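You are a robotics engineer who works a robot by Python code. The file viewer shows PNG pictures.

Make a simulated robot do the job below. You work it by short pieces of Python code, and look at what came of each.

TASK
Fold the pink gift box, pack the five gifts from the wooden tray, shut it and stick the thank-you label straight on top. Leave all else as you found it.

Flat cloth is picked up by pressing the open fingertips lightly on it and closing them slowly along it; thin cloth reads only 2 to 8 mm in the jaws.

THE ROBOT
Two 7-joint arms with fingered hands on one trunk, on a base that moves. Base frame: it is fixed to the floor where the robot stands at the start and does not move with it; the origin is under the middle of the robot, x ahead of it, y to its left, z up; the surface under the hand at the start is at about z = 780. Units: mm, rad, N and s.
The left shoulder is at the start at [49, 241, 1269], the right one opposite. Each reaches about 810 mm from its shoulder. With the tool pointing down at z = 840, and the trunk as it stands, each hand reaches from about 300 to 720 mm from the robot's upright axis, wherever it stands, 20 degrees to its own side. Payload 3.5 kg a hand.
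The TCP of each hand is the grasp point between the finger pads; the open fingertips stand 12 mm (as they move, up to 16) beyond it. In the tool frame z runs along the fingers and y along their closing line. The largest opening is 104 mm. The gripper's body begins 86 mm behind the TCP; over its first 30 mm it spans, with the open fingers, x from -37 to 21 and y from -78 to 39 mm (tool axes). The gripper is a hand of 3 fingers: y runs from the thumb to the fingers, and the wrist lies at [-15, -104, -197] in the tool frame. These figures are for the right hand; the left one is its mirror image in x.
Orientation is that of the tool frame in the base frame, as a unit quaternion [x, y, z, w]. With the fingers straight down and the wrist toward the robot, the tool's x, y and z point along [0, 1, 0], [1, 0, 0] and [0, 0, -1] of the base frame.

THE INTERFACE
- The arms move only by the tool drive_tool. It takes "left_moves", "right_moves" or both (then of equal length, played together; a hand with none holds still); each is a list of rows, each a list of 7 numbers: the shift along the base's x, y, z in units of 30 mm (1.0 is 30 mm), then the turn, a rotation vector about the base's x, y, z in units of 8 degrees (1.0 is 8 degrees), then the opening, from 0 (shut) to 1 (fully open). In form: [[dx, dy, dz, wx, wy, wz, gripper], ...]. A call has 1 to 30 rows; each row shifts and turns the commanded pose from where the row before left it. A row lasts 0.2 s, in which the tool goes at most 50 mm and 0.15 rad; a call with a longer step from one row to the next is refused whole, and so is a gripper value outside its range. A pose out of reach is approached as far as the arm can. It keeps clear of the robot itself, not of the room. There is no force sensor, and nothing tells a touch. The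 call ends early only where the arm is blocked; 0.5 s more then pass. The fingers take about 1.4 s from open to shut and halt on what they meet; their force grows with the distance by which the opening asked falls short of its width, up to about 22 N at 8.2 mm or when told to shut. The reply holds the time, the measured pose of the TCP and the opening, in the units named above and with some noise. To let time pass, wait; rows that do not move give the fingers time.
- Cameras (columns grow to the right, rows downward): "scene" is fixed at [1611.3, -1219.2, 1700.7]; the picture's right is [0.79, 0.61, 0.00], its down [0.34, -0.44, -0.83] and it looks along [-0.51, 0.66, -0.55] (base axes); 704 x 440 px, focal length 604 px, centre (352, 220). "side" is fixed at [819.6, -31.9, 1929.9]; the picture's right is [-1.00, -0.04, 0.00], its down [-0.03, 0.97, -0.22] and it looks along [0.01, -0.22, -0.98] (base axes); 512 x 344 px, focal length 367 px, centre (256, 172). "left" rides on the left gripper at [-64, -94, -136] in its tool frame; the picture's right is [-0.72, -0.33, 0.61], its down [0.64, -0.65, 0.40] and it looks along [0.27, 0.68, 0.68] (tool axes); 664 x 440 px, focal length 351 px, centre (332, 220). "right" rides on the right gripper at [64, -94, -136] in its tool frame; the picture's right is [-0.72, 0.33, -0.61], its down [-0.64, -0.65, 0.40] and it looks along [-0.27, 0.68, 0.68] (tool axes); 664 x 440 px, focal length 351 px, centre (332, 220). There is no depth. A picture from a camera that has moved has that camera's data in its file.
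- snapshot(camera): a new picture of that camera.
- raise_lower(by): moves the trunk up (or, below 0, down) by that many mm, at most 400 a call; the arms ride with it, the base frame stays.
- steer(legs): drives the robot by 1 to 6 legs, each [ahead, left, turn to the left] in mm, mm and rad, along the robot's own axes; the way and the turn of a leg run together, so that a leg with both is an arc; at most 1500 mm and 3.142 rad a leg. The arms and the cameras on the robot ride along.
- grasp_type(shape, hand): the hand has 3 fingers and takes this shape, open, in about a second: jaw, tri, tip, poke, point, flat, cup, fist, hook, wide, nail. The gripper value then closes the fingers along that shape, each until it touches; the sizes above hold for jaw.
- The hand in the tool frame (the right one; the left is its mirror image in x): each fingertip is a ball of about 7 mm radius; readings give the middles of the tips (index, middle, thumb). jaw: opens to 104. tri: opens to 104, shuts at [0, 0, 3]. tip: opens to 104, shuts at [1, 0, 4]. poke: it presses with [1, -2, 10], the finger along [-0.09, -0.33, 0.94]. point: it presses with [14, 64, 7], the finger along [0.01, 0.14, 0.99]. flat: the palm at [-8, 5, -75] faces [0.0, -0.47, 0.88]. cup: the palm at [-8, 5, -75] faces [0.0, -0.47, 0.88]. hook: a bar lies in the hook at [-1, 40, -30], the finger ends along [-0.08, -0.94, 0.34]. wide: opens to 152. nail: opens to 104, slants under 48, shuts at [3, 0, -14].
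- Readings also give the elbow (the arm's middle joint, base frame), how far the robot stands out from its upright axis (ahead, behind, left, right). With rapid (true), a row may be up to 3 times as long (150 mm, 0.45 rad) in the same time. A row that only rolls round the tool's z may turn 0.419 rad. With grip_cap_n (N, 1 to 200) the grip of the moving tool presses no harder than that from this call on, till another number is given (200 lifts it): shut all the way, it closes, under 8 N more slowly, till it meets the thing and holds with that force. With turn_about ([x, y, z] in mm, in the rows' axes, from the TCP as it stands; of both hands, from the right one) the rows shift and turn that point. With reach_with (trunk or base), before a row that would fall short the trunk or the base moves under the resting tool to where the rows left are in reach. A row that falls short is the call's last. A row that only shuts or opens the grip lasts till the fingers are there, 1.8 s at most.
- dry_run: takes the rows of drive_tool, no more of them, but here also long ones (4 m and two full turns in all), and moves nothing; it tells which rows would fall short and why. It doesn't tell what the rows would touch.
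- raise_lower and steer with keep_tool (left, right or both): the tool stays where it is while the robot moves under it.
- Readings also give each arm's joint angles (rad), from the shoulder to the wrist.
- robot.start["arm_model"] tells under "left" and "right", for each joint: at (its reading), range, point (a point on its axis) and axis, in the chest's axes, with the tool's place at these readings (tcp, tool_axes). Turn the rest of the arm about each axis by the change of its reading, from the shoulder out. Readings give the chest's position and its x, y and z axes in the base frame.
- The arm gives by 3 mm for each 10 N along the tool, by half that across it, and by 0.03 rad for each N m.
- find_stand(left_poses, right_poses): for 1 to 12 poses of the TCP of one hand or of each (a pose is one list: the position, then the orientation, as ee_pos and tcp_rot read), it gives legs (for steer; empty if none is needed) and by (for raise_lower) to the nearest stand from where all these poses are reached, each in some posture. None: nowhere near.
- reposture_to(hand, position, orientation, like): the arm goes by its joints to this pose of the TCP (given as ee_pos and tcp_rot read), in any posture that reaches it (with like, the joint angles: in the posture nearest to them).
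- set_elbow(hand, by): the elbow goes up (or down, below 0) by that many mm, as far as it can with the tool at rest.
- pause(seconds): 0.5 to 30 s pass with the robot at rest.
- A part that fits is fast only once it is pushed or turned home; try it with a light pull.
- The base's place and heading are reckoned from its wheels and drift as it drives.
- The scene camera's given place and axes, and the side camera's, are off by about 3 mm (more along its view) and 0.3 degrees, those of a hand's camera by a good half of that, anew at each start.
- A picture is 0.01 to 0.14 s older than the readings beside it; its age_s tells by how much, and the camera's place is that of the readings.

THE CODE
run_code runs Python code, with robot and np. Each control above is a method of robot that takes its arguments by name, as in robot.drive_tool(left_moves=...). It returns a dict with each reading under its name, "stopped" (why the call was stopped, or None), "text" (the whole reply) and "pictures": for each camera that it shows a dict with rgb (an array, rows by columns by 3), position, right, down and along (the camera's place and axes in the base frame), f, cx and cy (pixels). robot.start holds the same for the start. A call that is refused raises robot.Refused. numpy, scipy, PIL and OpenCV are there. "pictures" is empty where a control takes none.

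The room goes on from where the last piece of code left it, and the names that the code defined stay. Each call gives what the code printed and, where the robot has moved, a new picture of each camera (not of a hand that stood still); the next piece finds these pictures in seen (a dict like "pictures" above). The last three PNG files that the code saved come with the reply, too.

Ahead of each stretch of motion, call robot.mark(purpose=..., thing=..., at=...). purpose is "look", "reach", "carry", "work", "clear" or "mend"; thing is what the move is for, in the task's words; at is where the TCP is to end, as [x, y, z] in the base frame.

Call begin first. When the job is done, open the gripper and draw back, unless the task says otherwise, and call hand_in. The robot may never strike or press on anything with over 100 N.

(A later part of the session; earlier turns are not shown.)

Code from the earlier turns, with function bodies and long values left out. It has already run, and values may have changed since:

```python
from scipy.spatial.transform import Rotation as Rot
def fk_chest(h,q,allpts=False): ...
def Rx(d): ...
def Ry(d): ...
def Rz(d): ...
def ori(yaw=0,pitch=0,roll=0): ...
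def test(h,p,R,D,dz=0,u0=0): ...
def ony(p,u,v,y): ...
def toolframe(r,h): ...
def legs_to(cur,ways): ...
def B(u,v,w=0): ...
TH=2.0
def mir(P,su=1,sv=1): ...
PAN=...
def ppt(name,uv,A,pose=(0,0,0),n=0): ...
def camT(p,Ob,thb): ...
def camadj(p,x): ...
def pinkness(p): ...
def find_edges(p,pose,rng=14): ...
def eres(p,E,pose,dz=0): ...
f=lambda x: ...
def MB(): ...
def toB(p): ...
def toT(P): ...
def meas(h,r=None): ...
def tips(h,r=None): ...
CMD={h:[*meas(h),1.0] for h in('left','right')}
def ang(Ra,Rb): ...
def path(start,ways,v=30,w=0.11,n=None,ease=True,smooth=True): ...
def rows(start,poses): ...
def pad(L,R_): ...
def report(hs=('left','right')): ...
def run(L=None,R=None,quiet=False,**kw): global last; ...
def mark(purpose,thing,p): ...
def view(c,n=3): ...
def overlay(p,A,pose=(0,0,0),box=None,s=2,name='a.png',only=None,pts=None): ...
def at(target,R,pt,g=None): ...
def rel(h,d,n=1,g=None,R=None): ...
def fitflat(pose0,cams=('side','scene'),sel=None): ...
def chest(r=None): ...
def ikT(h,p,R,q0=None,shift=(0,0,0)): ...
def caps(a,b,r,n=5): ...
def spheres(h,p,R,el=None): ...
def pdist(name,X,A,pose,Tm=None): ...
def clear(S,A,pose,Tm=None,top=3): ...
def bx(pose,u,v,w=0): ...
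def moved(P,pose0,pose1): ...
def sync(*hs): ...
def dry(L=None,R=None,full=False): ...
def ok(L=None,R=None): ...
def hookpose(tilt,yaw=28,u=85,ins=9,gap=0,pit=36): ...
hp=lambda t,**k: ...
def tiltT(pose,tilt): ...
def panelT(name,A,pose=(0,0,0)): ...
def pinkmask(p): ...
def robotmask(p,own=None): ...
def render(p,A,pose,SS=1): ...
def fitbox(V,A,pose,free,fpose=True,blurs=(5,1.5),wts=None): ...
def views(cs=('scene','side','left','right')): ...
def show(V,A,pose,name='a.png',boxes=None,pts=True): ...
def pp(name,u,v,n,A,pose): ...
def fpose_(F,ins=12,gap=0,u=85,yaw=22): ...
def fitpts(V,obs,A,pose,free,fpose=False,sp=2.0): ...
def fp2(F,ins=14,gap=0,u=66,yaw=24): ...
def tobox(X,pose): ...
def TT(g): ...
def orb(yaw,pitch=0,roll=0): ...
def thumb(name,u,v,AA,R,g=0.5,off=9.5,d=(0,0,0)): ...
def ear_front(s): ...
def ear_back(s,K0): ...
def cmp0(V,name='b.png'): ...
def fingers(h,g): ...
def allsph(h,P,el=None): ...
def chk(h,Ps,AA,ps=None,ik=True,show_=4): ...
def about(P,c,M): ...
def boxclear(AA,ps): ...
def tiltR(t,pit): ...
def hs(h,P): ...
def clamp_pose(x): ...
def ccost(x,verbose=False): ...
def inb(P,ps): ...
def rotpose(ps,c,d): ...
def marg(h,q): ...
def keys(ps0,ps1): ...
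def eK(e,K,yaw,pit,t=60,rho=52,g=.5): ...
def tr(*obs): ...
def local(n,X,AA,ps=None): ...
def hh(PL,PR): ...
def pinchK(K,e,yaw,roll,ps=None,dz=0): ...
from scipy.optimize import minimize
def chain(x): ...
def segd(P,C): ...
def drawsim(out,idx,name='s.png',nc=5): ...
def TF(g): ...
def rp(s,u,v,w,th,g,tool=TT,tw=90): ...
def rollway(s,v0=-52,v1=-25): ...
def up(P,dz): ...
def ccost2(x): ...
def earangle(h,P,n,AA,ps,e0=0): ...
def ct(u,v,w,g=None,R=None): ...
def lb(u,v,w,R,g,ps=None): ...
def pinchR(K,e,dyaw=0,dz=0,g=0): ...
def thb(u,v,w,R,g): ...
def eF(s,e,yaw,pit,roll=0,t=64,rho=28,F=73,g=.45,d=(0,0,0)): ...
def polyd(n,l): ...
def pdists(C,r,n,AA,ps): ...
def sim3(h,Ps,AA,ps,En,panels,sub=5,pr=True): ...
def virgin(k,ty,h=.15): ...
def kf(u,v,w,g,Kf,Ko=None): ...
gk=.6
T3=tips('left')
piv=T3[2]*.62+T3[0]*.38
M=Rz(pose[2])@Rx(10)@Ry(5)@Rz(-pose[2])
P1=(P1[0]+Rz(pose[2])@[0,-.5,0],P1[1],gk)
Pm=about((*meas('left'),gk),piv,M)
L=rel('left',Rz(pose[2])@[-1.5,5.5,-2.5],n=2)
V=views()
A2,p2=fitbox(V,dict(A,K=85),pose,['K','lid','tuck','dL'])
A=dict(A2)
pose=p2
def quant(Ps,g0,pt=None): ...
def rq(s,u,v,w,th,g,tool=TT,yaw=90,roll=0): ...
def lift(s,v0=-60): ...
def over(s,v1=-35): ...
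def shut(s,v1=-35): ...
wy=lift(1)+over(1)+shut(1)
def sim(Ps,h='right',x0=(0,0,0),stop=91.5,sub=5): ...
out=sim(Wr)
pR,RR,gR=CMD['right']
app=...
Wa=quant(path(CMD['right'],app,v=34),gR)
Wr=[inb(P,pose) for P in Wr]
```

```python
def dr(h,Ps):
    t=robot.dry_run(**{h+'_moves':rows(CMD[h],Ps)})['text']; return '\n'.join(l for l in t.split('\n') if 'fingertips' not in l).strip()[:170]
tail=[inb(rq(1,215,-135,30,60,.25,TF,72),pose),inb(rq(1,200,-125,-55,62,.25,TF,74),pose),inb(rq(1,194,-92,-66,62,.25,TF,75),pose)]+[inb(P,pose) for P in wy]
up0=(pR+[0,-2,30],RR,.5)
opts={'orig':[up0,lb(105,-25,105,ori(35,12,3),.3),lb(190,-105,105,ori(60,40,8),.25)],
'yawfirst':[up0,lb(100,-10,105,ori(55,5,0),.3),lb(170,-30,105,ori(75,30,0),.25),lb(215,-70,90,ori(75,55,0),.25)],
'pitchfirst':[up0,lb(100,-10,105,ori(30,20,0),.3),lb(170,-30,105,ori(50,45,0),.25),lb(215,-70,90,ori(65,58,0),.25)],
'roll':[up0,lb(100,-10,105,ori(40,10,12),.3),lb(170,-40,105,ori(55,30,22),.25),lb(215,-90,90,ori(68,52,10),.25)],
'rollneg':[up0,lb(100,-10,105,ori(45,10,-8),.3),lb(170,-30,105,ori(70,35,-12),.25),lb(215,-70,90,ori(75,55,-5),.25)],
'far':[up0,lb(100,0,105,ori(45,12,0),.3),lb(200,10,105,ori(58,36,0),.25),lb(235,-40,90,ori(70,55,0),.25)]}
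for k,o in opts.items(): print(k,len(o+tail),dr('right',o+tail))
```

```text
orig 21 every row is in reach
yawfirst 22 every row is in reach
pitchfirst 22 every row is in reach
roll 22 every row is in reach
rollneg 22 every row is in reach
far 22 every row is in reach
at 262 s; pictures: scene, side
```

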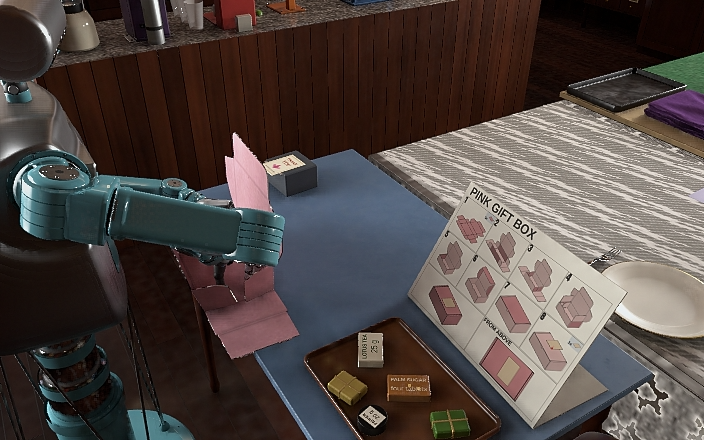

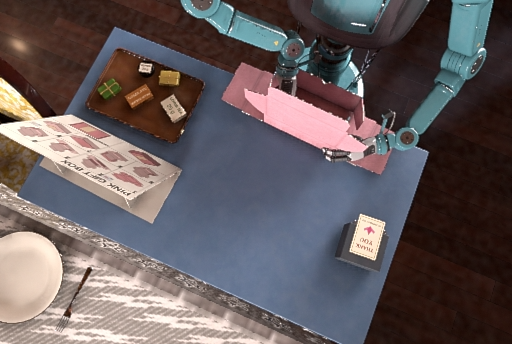

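```python
for k,o in opts.items():
    Wa=quant(path(CMD['right'],o+tail[:4],v=36,w=.125),gR); X=Wa+Wr[2:12:2]; print(k,len(Wa),dr('right',X[:30])); chk('right',Wa,A,ik=False,show_=3)
```

```text
orig 20 every row is in reach
 chk right 20 ikerr 0 [('thumb', 'eFR', 2, '@6'), ('palm', 'IR', 6, '@19'), ('fing', 'K', 11, '@0'), ('fing', 'base', 14, '@0'), ('thumb', 'base', 14, '@0')]
yawfirst 25 every row is in reach
 chk right 25 ikerr 0 [('thumb', 'eFR', 6, '@10'), ('palm', 'IR', 6, '@24'), ('fing', 'K', 12, '@0'), ('fing', 'base', 15, '@0'), ('thumb', 'base', 15, '@0')]
pitchfirst 22 every row is in reach
 chk right 22 ikerr 0 [('thumb', 'eFR', 0, '@8'), ('palm', 'IR', 6, '@21'), ('fing', 'K', 11, '@0'), ('fing', 'base', 14, '@0'), ('thumb', 'base', 14, '@0')]
roll 22 every row is in reach
 chk right 22 ikerr 0 [('thumb', 'eFR', 4, '@8'), ('palm', 'IR', 6, '@21'), ('fing', 'K', 12, '@0'), ('fing', 'base', 15, '@0'), ('thumb', 'base', 15, '@0')]
rollneg 24 every row is in reach
 chk right 24 ikerr 0 [('thumb', 'eFR', 5, '@9'), ('palm', 'IR', 6, '@23'), ('fing', 'K', 11, '@0'), ('fing', 'base', 14, '@0'), ('thumb', 'base', 14, '@0')]
far 23 every row is in reach
 chk right 23 ikerr 0 [('palm', 'IR', 6, '@22'), ('fing', 'K', 12, '@0'), ('fing', 'base', 15, '@0'), ('thumb', 'base', 15, '@0'), ('thumb', 'eFR', 15, '@7')]
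at 262 s; pictures: scene, side
```

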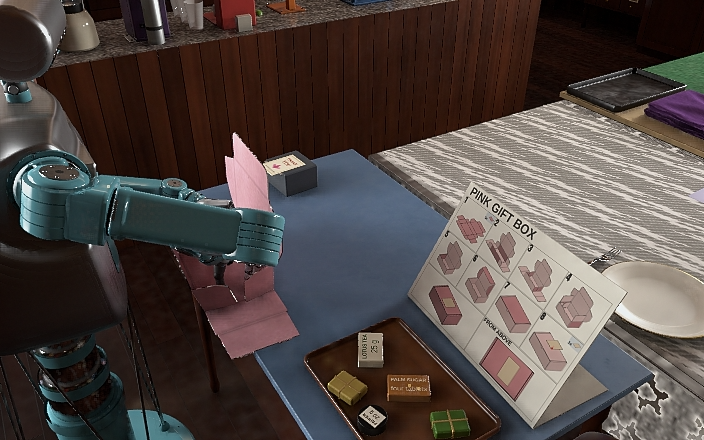

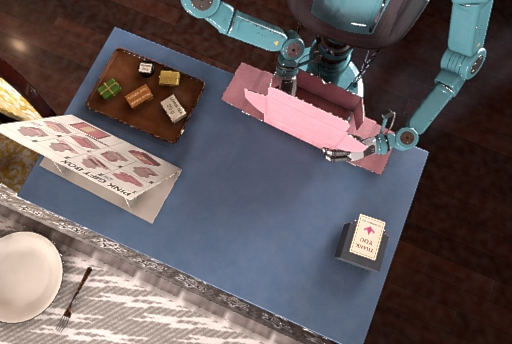

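```python
o=[up0,lb(98,-6,112,ori(32,18,0),.3),lb(175,-28,118,ori(52,44,0),.25),lb(218,-78,92,ori(66,58,0),.25)]
Wa=quant(path(CMD['right'],o+tail[:4],v=36,w=.125),gR); chk('right',Wa,A,ik=False,show_=3); t=dr('right',(Wa+Wr[2:12:2])[:30]); print(len(Wa),t)
mark('reach','right side wall of the pink gift box',Wa[-1][0])
if t.startswith('every'):
    run(None,Wa[:17]); report(['left']); V=views(); A2,p2=fitbox(V,A,pose,['K','lid','F','eFR','eKR']); show({c:V[c] for c in('scene','side','right')},A2,p2,boxes={'scene':(100,60,420,380)})
```

```text
chk right 22 ikerr 0 [('palm', 'IR', 6, '@21'), ('fing', 'K', 11, '@0'), ('thumb', 'eFR', 13, '@8'), ('fing', 'base', 14, '@0'), ('thumb', 'base', 14, '@0')]
22 every row is in reach
right p [ 187.9 -304.9  -13.2] err [ 1.7  0.1 -0.2] rot [-0.1  0.3  0. ] w 31.3 q [ 0.78  0.91 -2.32  1.37 -2.33 -1.48  2.94]
   tips [[171.6, -305.8, 3.4], [179.1, -289.6, 4.5], [195.8, -308.0, -33.1]] tool [[6.7, 21.7, 4.9], [-11.1, 22.2, 3.4], [0.0, -21.5, 2.3]] elb [ 454. -353.  268.]
left p [-125.3  -82.4   20.4] err [1.  0.7 5.2] rot [-0.7 -0.7  0. ] w 51.7 q [ 0.2   0.49 -0.41  1.41  2.06 -0.71 -0.84]
   tips [[-111.8, -55.2, 34.5], [-120.5, -50.5, 21.7], [-126.5, -120.3, 12.3]] tool [[-5.2, 32.8, 4.1], [10.7, 30.3, 3.3], [-9.8, -37.4, 3.3]] elb [-382. -427.  169.]
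pose [ -28.6 -149.8   -3.9] {'K': 87.3, 'lid': -1.7, 'F': 73.2, 'tuck': 0.7, 'eFL': 64.5, 'eFR': 70.5, 'eKR': 73.6, 'eKL': 119.0, 'dL': 3.5, 'dR': 0.0}
at 266 s; pictures: scene, right, side, a.png, r.png
```

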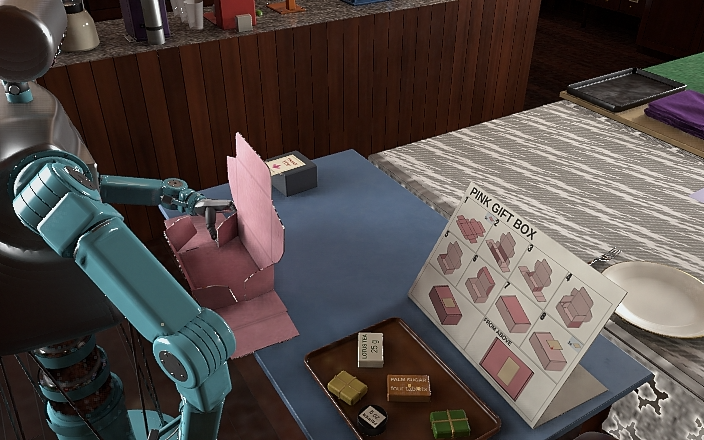

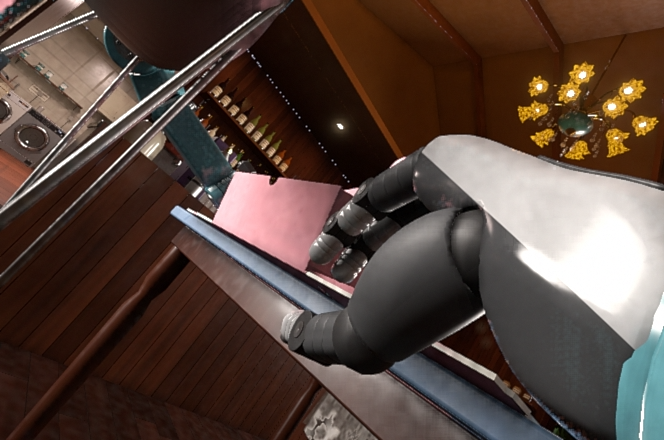

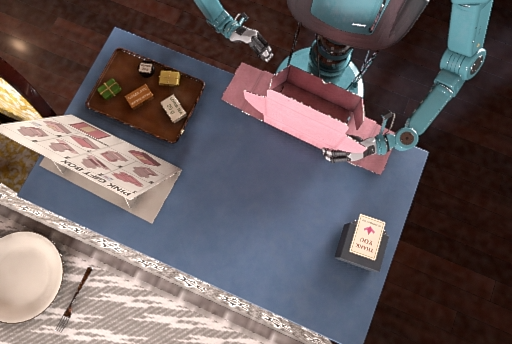

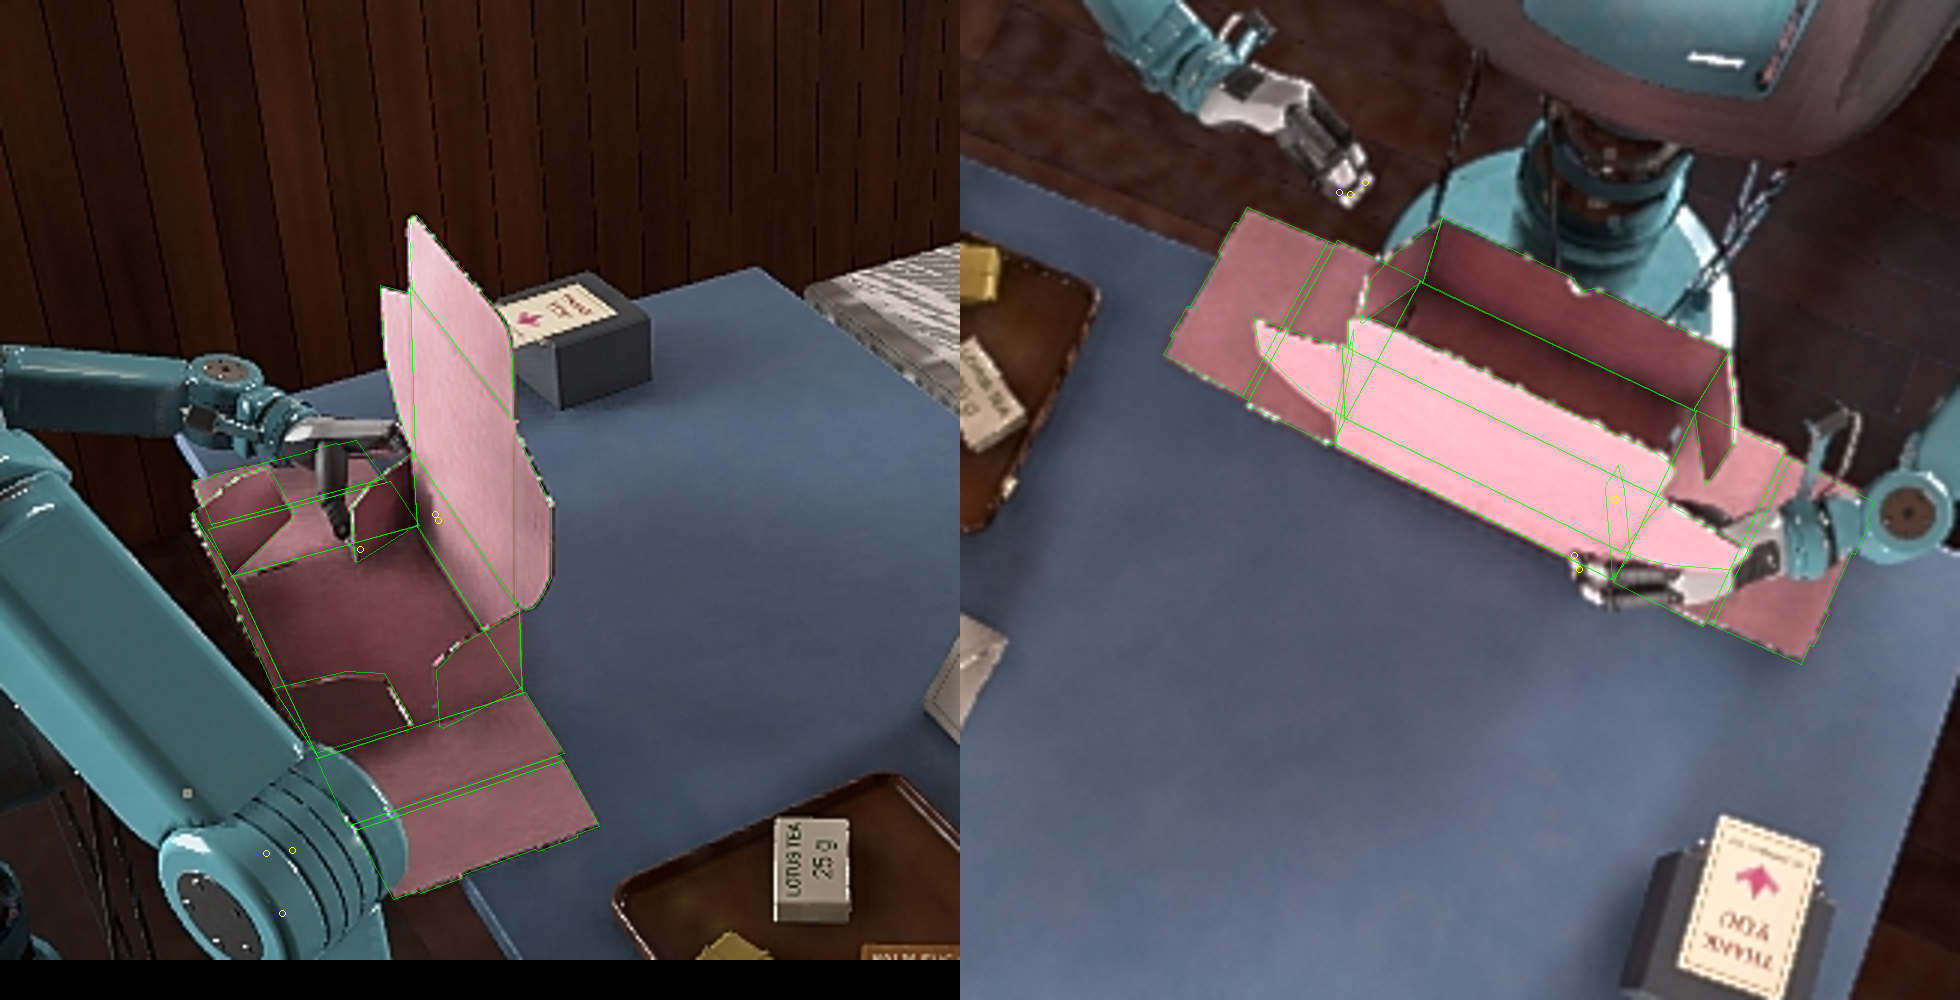

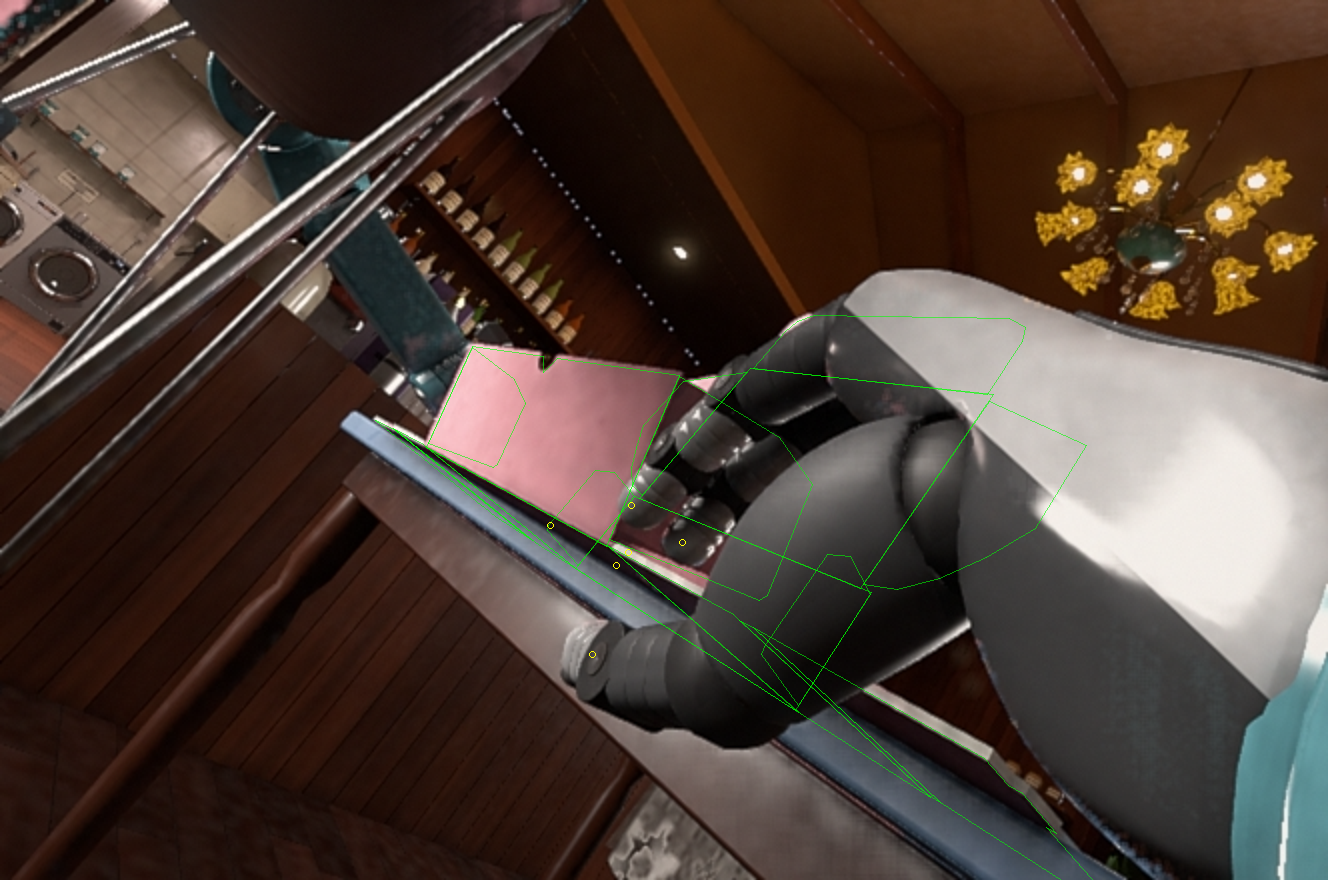

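```python
A=dict(A2); X=Wa[17:]+Wr[1:]; print(len(X),dr('right',X[:30]))
q=None
for i,P in enumerate(X):
    q,e,er,el=ikT('right',P[0],P[1],q)
    if i%3==0: print(i,round(e),q.round(2),el.round())
```

```text
30 right hand would fall short: row 3, 4, 5, 16, 17, 18 (row 3: joint 3, 7 at its end (1 is at the shoulder); short by 13.0 mm and 0.017 rad; another posture of the arm reac
0 0 [ 0.7   0.78 -2.32  1.16 -2.27 -1.56  2.97] [ 426. -350.  234.]
3 28 [ 0.79  0.62 -2.54  1.03 -2.06 -1.66  2.97] [ 391. -319.  223.]
6 26 [ 0.92  0.69 -2.54  1.19 -2.1  -1.6   2.97] [ 408. -303.  250.]
9 15 [ 1.03  0.75 -2.54  1.36 -2.16 -1.5   2.97] [ 424. -291.  278.]
12 23 [ 1.17  0.81 -2.54  1.56 -2.24 -1.36  2.97] [ 436. -281.  308.]
15 22 [ 1.27  0.8  -2.54  1.63 -2.24 -1.28  2.97] [ 434. -268.  325.]
18 28 [ 1.38  0.82 -2.54  1.77 -2.23 -1.13  2.97] [ 439. -261.  348.]
21 19 [ 1.55  0.82 -2.54  1.95 -2.1  -0.71  2.97] [ 437. -247.  384.]
24 8 [ 1.71  0.77 -2.54  2.06 -1.95 -0.35  2.97] [ 428. -233.  419.]
27 0 [ 0.89  0.94 -1.36  2.09 -1.79  0.67  2.58] [ 456. -315.  297.]
at 266 s; pictures: scene, side
```

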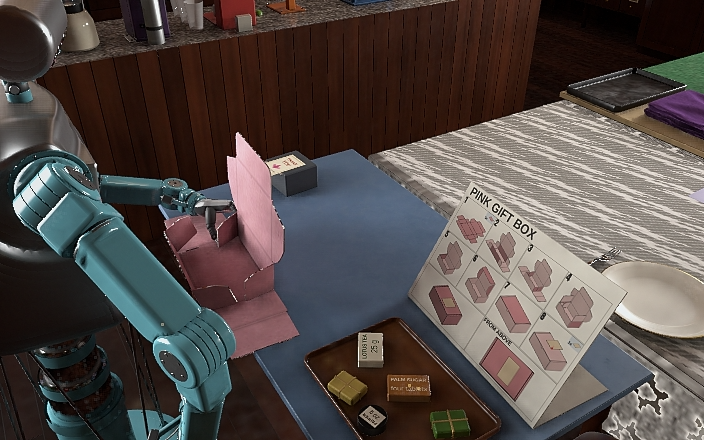

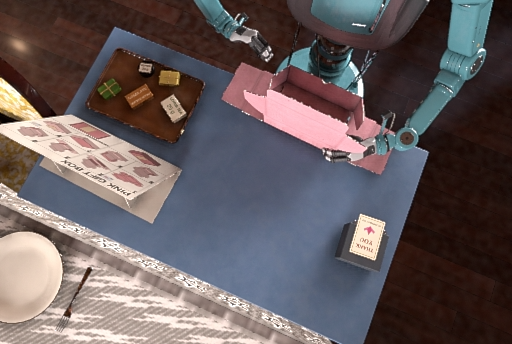

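```python
def tw(P,a,tool):
    c=P[0]+P[1]@np.array(tool(P[2])); return about(P,c,Rot.from_rotvec(P[1]@np.array([0,.35,.94])*np.radians(a)).as_matrix())
for a in(-20,20):
    q=None;o=[]
    for P in X[::3]:
        P=tw(P,a,TF); q,e,er,el=ikT('right',P[0],P[1],q); o.append((round(e),round(float(q[2]),2),round(float(q[6]),2)))
    print(a,o, (Rz(-pose[2])@tw(X[10],a,TF)[1]).round(2).T.tolist())
```

```text
-20 [(0, -2.19, 2.72), (0, -2.18, 2.91), (0, -2.22, 2.89), (0, -2.26, 2.85), (0, -2.34, 2.88), (0, -2.43, 2.97), (4, -2.54, 2.97), (7, -2.54, 2.97), (10, -2.54, 2.97), (7, -2.54, 2.97)] [[-0.15, -0.93, -0.34], [-0.52, -0.22, 0.83], [-0.84, 0.3, -0.45]]
20 [(38, -2.54, 2.97), (59, -2.54, 2.97), (57, -2.54, 2.97), (37, -2.54, 2.97), (38, -2.54, 2.97), (47, -2.54, 2.97), (48, -2.54, 2.97), (25, -2.54, 2.97), (4, -2.54, 2.97), (0, -2.37, 1.18)] [[-0.24, -0.91, 0.34], [-0.38, 0.41, 0.83], [-0.89, 0.07, -0.45]]
at 266 s; pictures: none, as the robot has not moved
```

```python
def build(a1,a2):
    wy=[tw(P,a1,TF) for P in lift(1,-58)]+[tw(P,a2,TF) for P in over(1)[:3]]+[tw(over(1)[3],a2,TT)]+[tw(P,a2*f,TT) for P,f in zip(shut(1),(.6,.2,0,0))]
    ap=[tw(rq(1,202,-122,-56,62,.25,TF,74),a1,TF),tw(rq(1,194,-90,-66,62,.25,TF,75),a1,TF),wy[0]]
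    g0=CMD['right'][2]
    Wa=[(p,R,g0) for p,R,g in path(CMD['right'],[inb(P,pose) for P in ap],v=34,w=.12)]
    Wb=quant(path(wy[0],wy[1:],v=15.5,w=.1,ease=False),g0); return Wa,Wb
for a1,a2 in((-12,-12),(-16,-16),(-20,-22)):
    Wa,Wb=build(a1,a2); X=Wa+[inb(P,pose) for P in Wb]; print(a1,len(Wa),len(X),dr('right',X[:30]))
Wa,Wb=build(-16,-16); chk('right',Wa,A,ik=False,show_=3); chk('right',[inb(P,pose) for P in Wb[:14]],{'F':73,'K':88,'eFR':90,'eKR':90,'SR':150},ik=False,show_=4)
print([o[0].round().tolist() for o in sim([tw(lift(1,-58)[0],-16,TF)]+Wb)])
```

```text
-12 5 30 right hand would fall short: row 5, 17 (row 5: joint 3, 7 at its end (1 is at the shoulder); short by 9.0 mm and 0.0 rad; another posture of the arm reaches the last pose
-16 6 31 right hand would fall short: row 18 (row 18: joint 3, 7 at its end (1 is at the shoulder); short by 6.0 mm and 0.017 rad; another posture of the arm reaches the last pose
-20 6 32 right hand would fall short: row 25 (row 25: joint 3, 7 at its end (1 is at the shoulder); short by 2.0 mm and 0.052 rad; another posture of the arm reaches the last pose
 chk right 6 ikerr 0 [('palm', 'IR', 7, '@5'), ('fing', 'SR', 13, '@5'), ('fing', 'IR', 14, '@5'), ('fing', 'table', 15, '@5')]
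 chk right 14 ikerr 0 [('fing', 'eFR', 3, '@9'), ('wrist', 'table', 8, '@8'), ('thumb', 'table', 14, '@7'), ('fing', 'table', 15, '@3'), ('thumb', 'eFR', 15, '@13'), ('wrist', 'tray', 21, '@10')]
[[0.0, 0.0, 0.0], [3.0, 2.0, 2.0], [13.0, 0.0, -0.0], [25.0, 0.0, -0.0], [37.0, 0.0, -0.0], [48.0, -0.0, -0.0], [59.0, -0.0, -0.0], [70.0, 0.0, -0.0], [82.0, 0.0, -0.0], [88.0, 0.0, -0.0], [89.0, 1.0, 0.0], [89.0, 4.0, 3.0], [89.0, 4.0, 3.0], [92.0, 5.0, 4.0], [92.0, 24.0, 11.0], [92.0, 43.0, 12.0], [92.0, 55.0, 12.0], [92.0, 62.0, 13.0], [92.0, 67.0, 13.0], [92.0, 70.0, 17.0], [89.0, 71.0, 24.0], [90.0, 77.0, 27.0], [90.0, 81.0, 31.0], [91.0, 87.0, 35.0], [91.0, 95.0, 43.0], [90.0, 95.0, 68.0]]
at 266 s; pictures: scene, side
```

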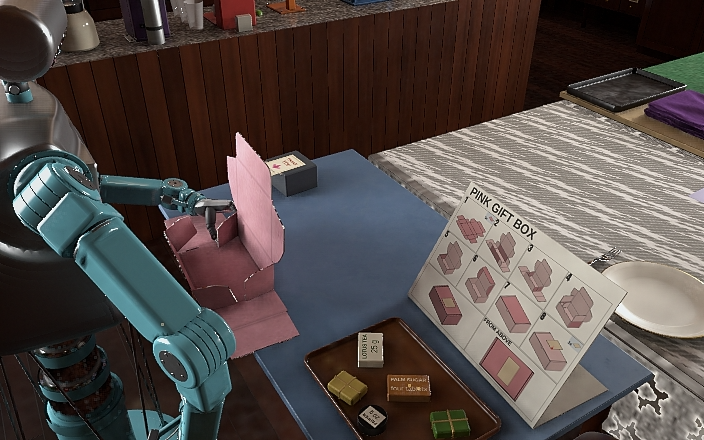

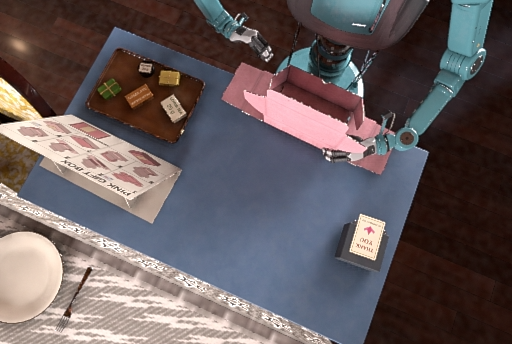

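```python
def lift(s,v0=-58): return [rq(s,193,v0,-62,62,.25,TF,75),rq(s,191,v0,-36,62,.25,TF,75),rq(s,190,v0,-19,62,.25,TF,75),rq(s,182,v0,4,62,.25,TF,75),rq(s,170,v0,21,62,.25,TF,75),rq(s,160,v0+2,40,62,.25,TF,76),rq(s,146,v0+8,56,62,.25,TF,77)]
def over(s,v1=-35,y=78): return [rq(s,141,v1-6,88,62,.35,TF,y),rq(s,135,v1,120,62,.6,TF,y),rq(s,110,v1,122,58,.6,TF,y),rq(s,138,v1,56,48,.6,TT,y)]
def shut(s,v1=-35): return [rq(s,137,v1,56,28,.6,TT,81),rq(s,137,v1,55,13,.48,TT,84),rq(s,137,v1,53,4,.32,TT,86),rq(s,137,v1,52,0,.18,TT,86)]
for a1,a2 in((-16,-10),(-16,-14),(-18,-18)):
    Wa,Wb=build(a1,a2); X=Wa+[inb(P,pose) for P in Wb]; print(a1,a2,len(Wa),len(X),dr('right',X[1:31]))
Wa,Wb=build(-16,-14); chk('right',[inb(P,pose) for P in Wb[:14]],{'F':73,'K':88,'eFR':90,'eKR':90,'SR':150},ik=False,show_=4)
print([o[0].round().astype(int).tolist() for o in sim([tw(lift(1,-58)[0],-16,TF)]+Wb)])
```

```text
-16 -10 6 30 every row is in reach
-16 -14 6 30 every row is in reach
-18 -18 6 31 every row is in reach
 chk right 14 ikerr 0 [('fing', 'eFR', 2, '@9'), ('thumb', 'eFR', 13, '@13'), ('fing', 'table', 15, '@3'), ('thumb', 'table', 16, '@7')]
[[0, 0, 0], [3, 1, 1], [14, 0, 0], [26, 0, 0], [38, 0, 0], [49, 0, 0], [61, 0, 0], [73, 0, 0], [85, 0, 0], [89, 0, 0], [90, 2, 1], [89, 4, 4], [89, 5, 4], [92, 13, 11], [92, 34, 12], [92, 51, 12], [92, 59, 13], [92, 65, 13], [92, 68, 17], [90, 70, 23], [91, 75, 26], [91, 79, 30], [91, 87, 34], [91, 95, 43], [90, 95, 70]]
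at 266 s; pictures: scene, side
```

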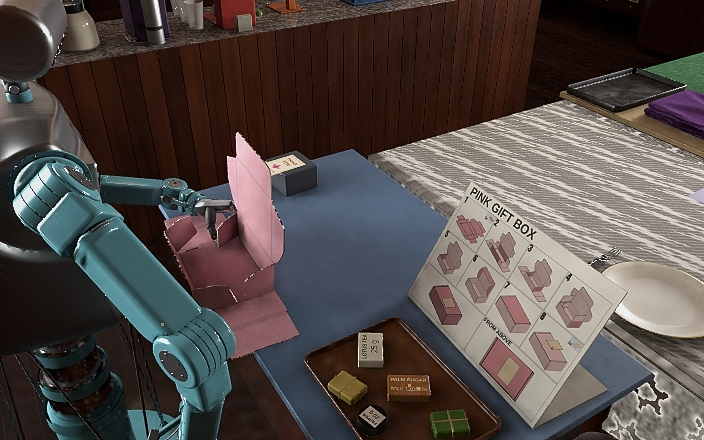

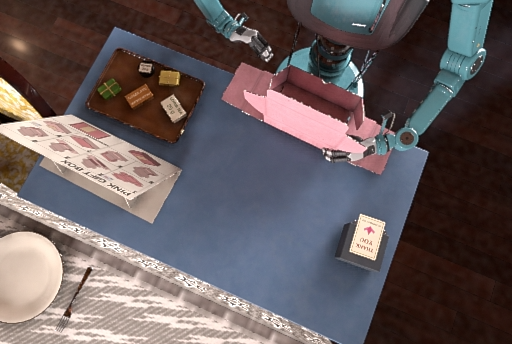

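```python
WB=[inb(P,pose) for P in Wb]
mark('reach','right side wall of the pink gift box',Wa[-1][0]); run(None,Wa,quiet=True)
mark('work','right side wall of the pink gift box',WB[-1][0]); run(None,WB[:5])
V=views(); A2,p2=fitbox(V,dict(A,SR=49,eKR=85,eFR=75),pose,['K','F','SR','rR']); show({c:V[c] for c in('scene','side','left')},A2,p2,boxes={'scene':(100,60,420,380)})
```

```text
right p [ 157.5 -220.2   -3.2] err [0.6 1.1 0.4] rot [ 0.1 -0.3  0. ] w 30.8 q [ 0.98  0.8  -2.36  1.29 -2.33 -1.42  2.85]
   tips [[140.3, -226.7, 11.0], [146.1, -210.8, 15.6], [167.4, -216.4, -23.6]] tool [[6.7, 21.7, 4.9], [-10.8, 20.9, 4.1], [-0.6, -22.8, 2.8]] elb [ 430. -302.  275.]
pose [ -37.1 -149.4   -3.7] {'K': 86.4, 'lid': -1.7, 'F': 69.1, 'tuck': 0.7, 'eFL': 64.5, 'eFR': 75.0, 'eKR': 85.0, 'eKL': 119.0, 'dL': 3.5, 'dR': 0.0, 'SR': 44.3, 'rR': -7.2}
at 270 s; pictures: scene, right, side, a.png, l.png
```

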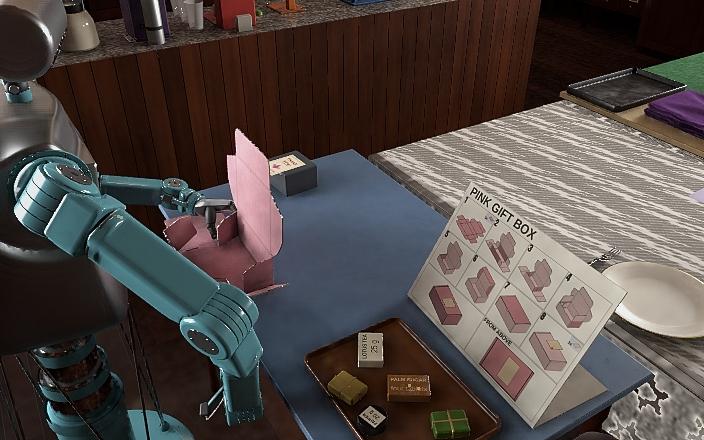

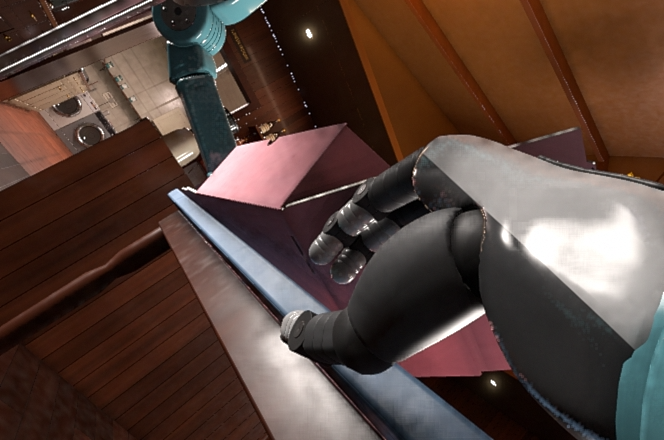

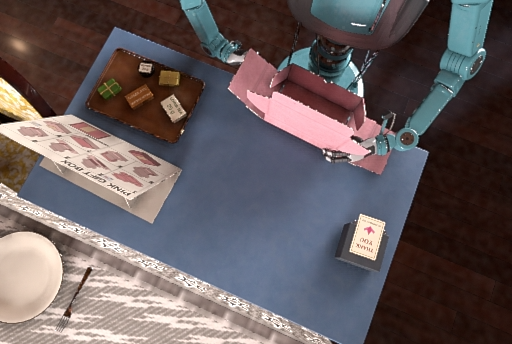

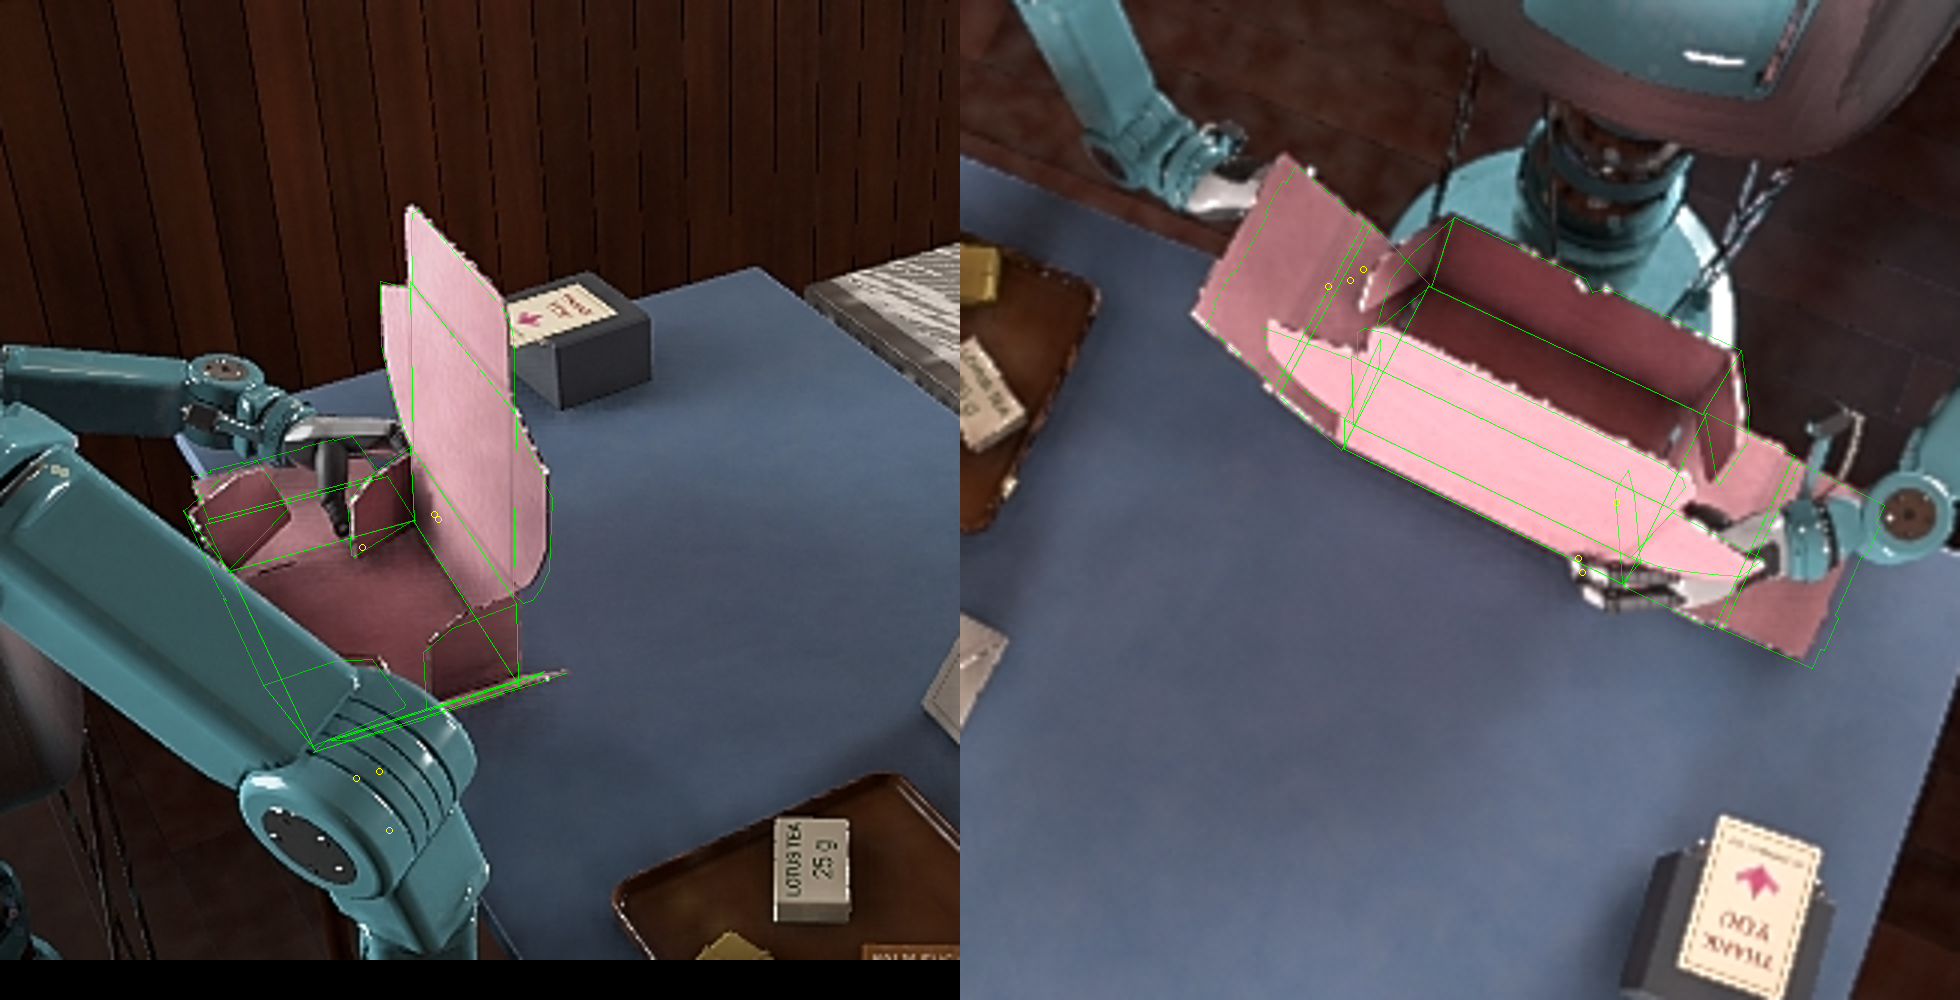

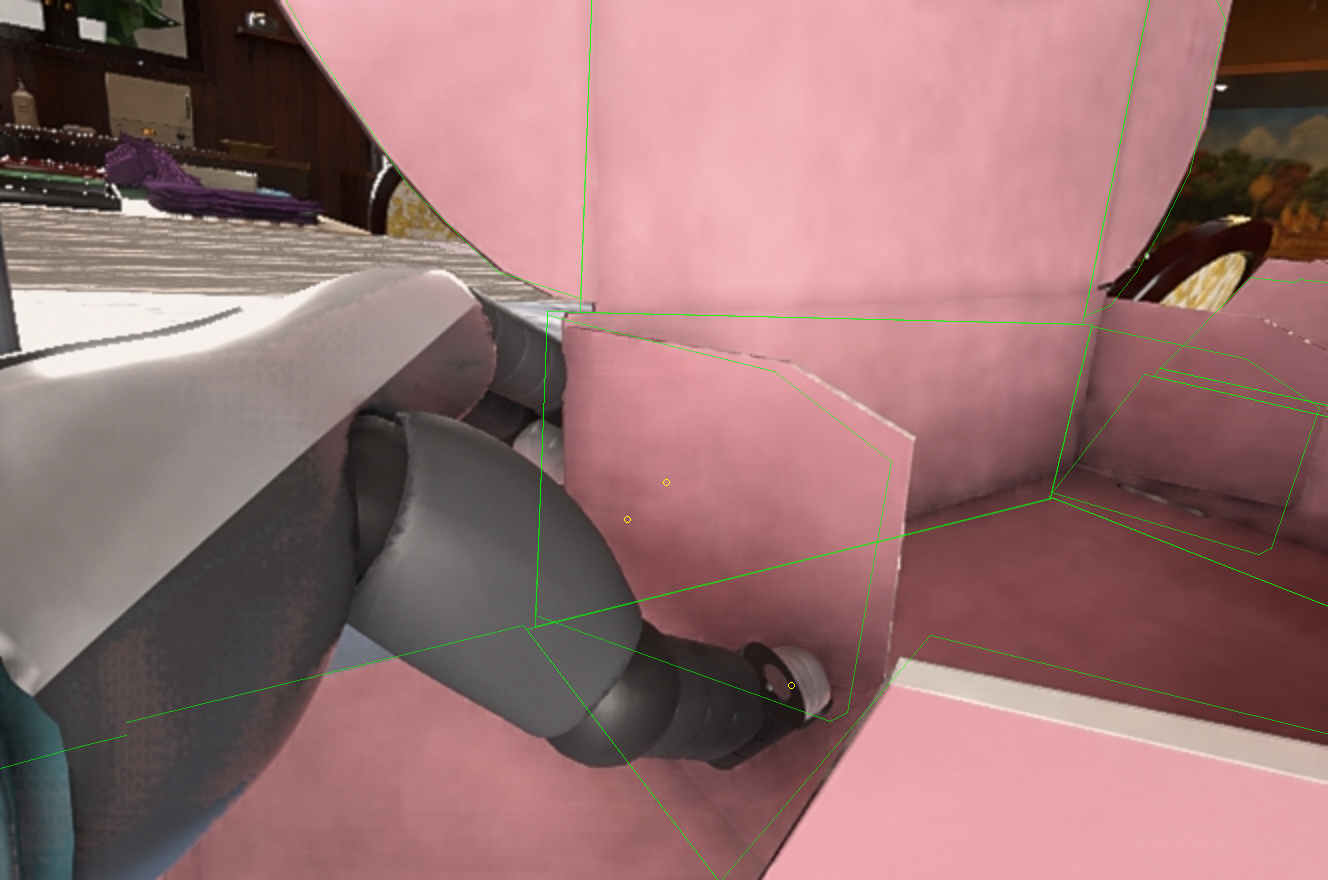

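```python
def panelT(name,A,pose=(0,0,0)):
    par,pt,ax,_=PAN[name]
    if par is None:
        R,t=Rz(pose[2]),np.array([pose[0],pose[1],TH/2+(pose[3] if len(pose)>3 else 0)])
        for key,c,M in(('tl',(-128,0,0),lambda a:Ry(-a)),('tr',(128,0,0),lambda a:Ry(a)),('tb',(0,81.5,0),lambda a:Rx(-a))):
            if A.get(key,0):
                m=M(A[key]); c=np.array(c,float); t=t+R@(c-m@c); R=R@m
        return R,t
    R,t=panelT(par,A,pose); a=A.get(name,0)
    if name=='SL' and a==0: a=A.get('tl',0)
    if name=='SR' and a==0: a=A.get('tr',0)
    a=np.radians(a); c,s_=np.cos(a),np.sin(a); x,y=ax
    Ri=np.array([[c+x*x*(1-c),x*y*(1-c),y*s_],[x*y*(1-c),c+y*y*(1-c),-x*s_],[-y*s_,x*s_,c]]); p=np.array([pt[0],pt[1],0.])
    return R@Ri,R@(p-Ri@p)+t
A2,p2=fitbox(V,dict(A,SR=35,eKR=80,eFR=70,tl=4),pose,['K','F','SR','rR','tl']); show({c:V[c] for c in('side','left','right')},A2,p2)
```

```text
pose [ -28.9 -149.3   -3.9] {'K': 86.6, 'lid': -1.7, 'F': 72.3, 'tuck': 0.7, 'eFL': 64.5, 'eFR': 70.0, 'eKR': 80.0, 'eKL': 119.0, 'dL': 3.5, 'dR': 0.0, 'SR': 34.1, 'tl': 3.6, 'rR': 0.7}
at 270 s; pictures: a.png, l.png, r.png
```

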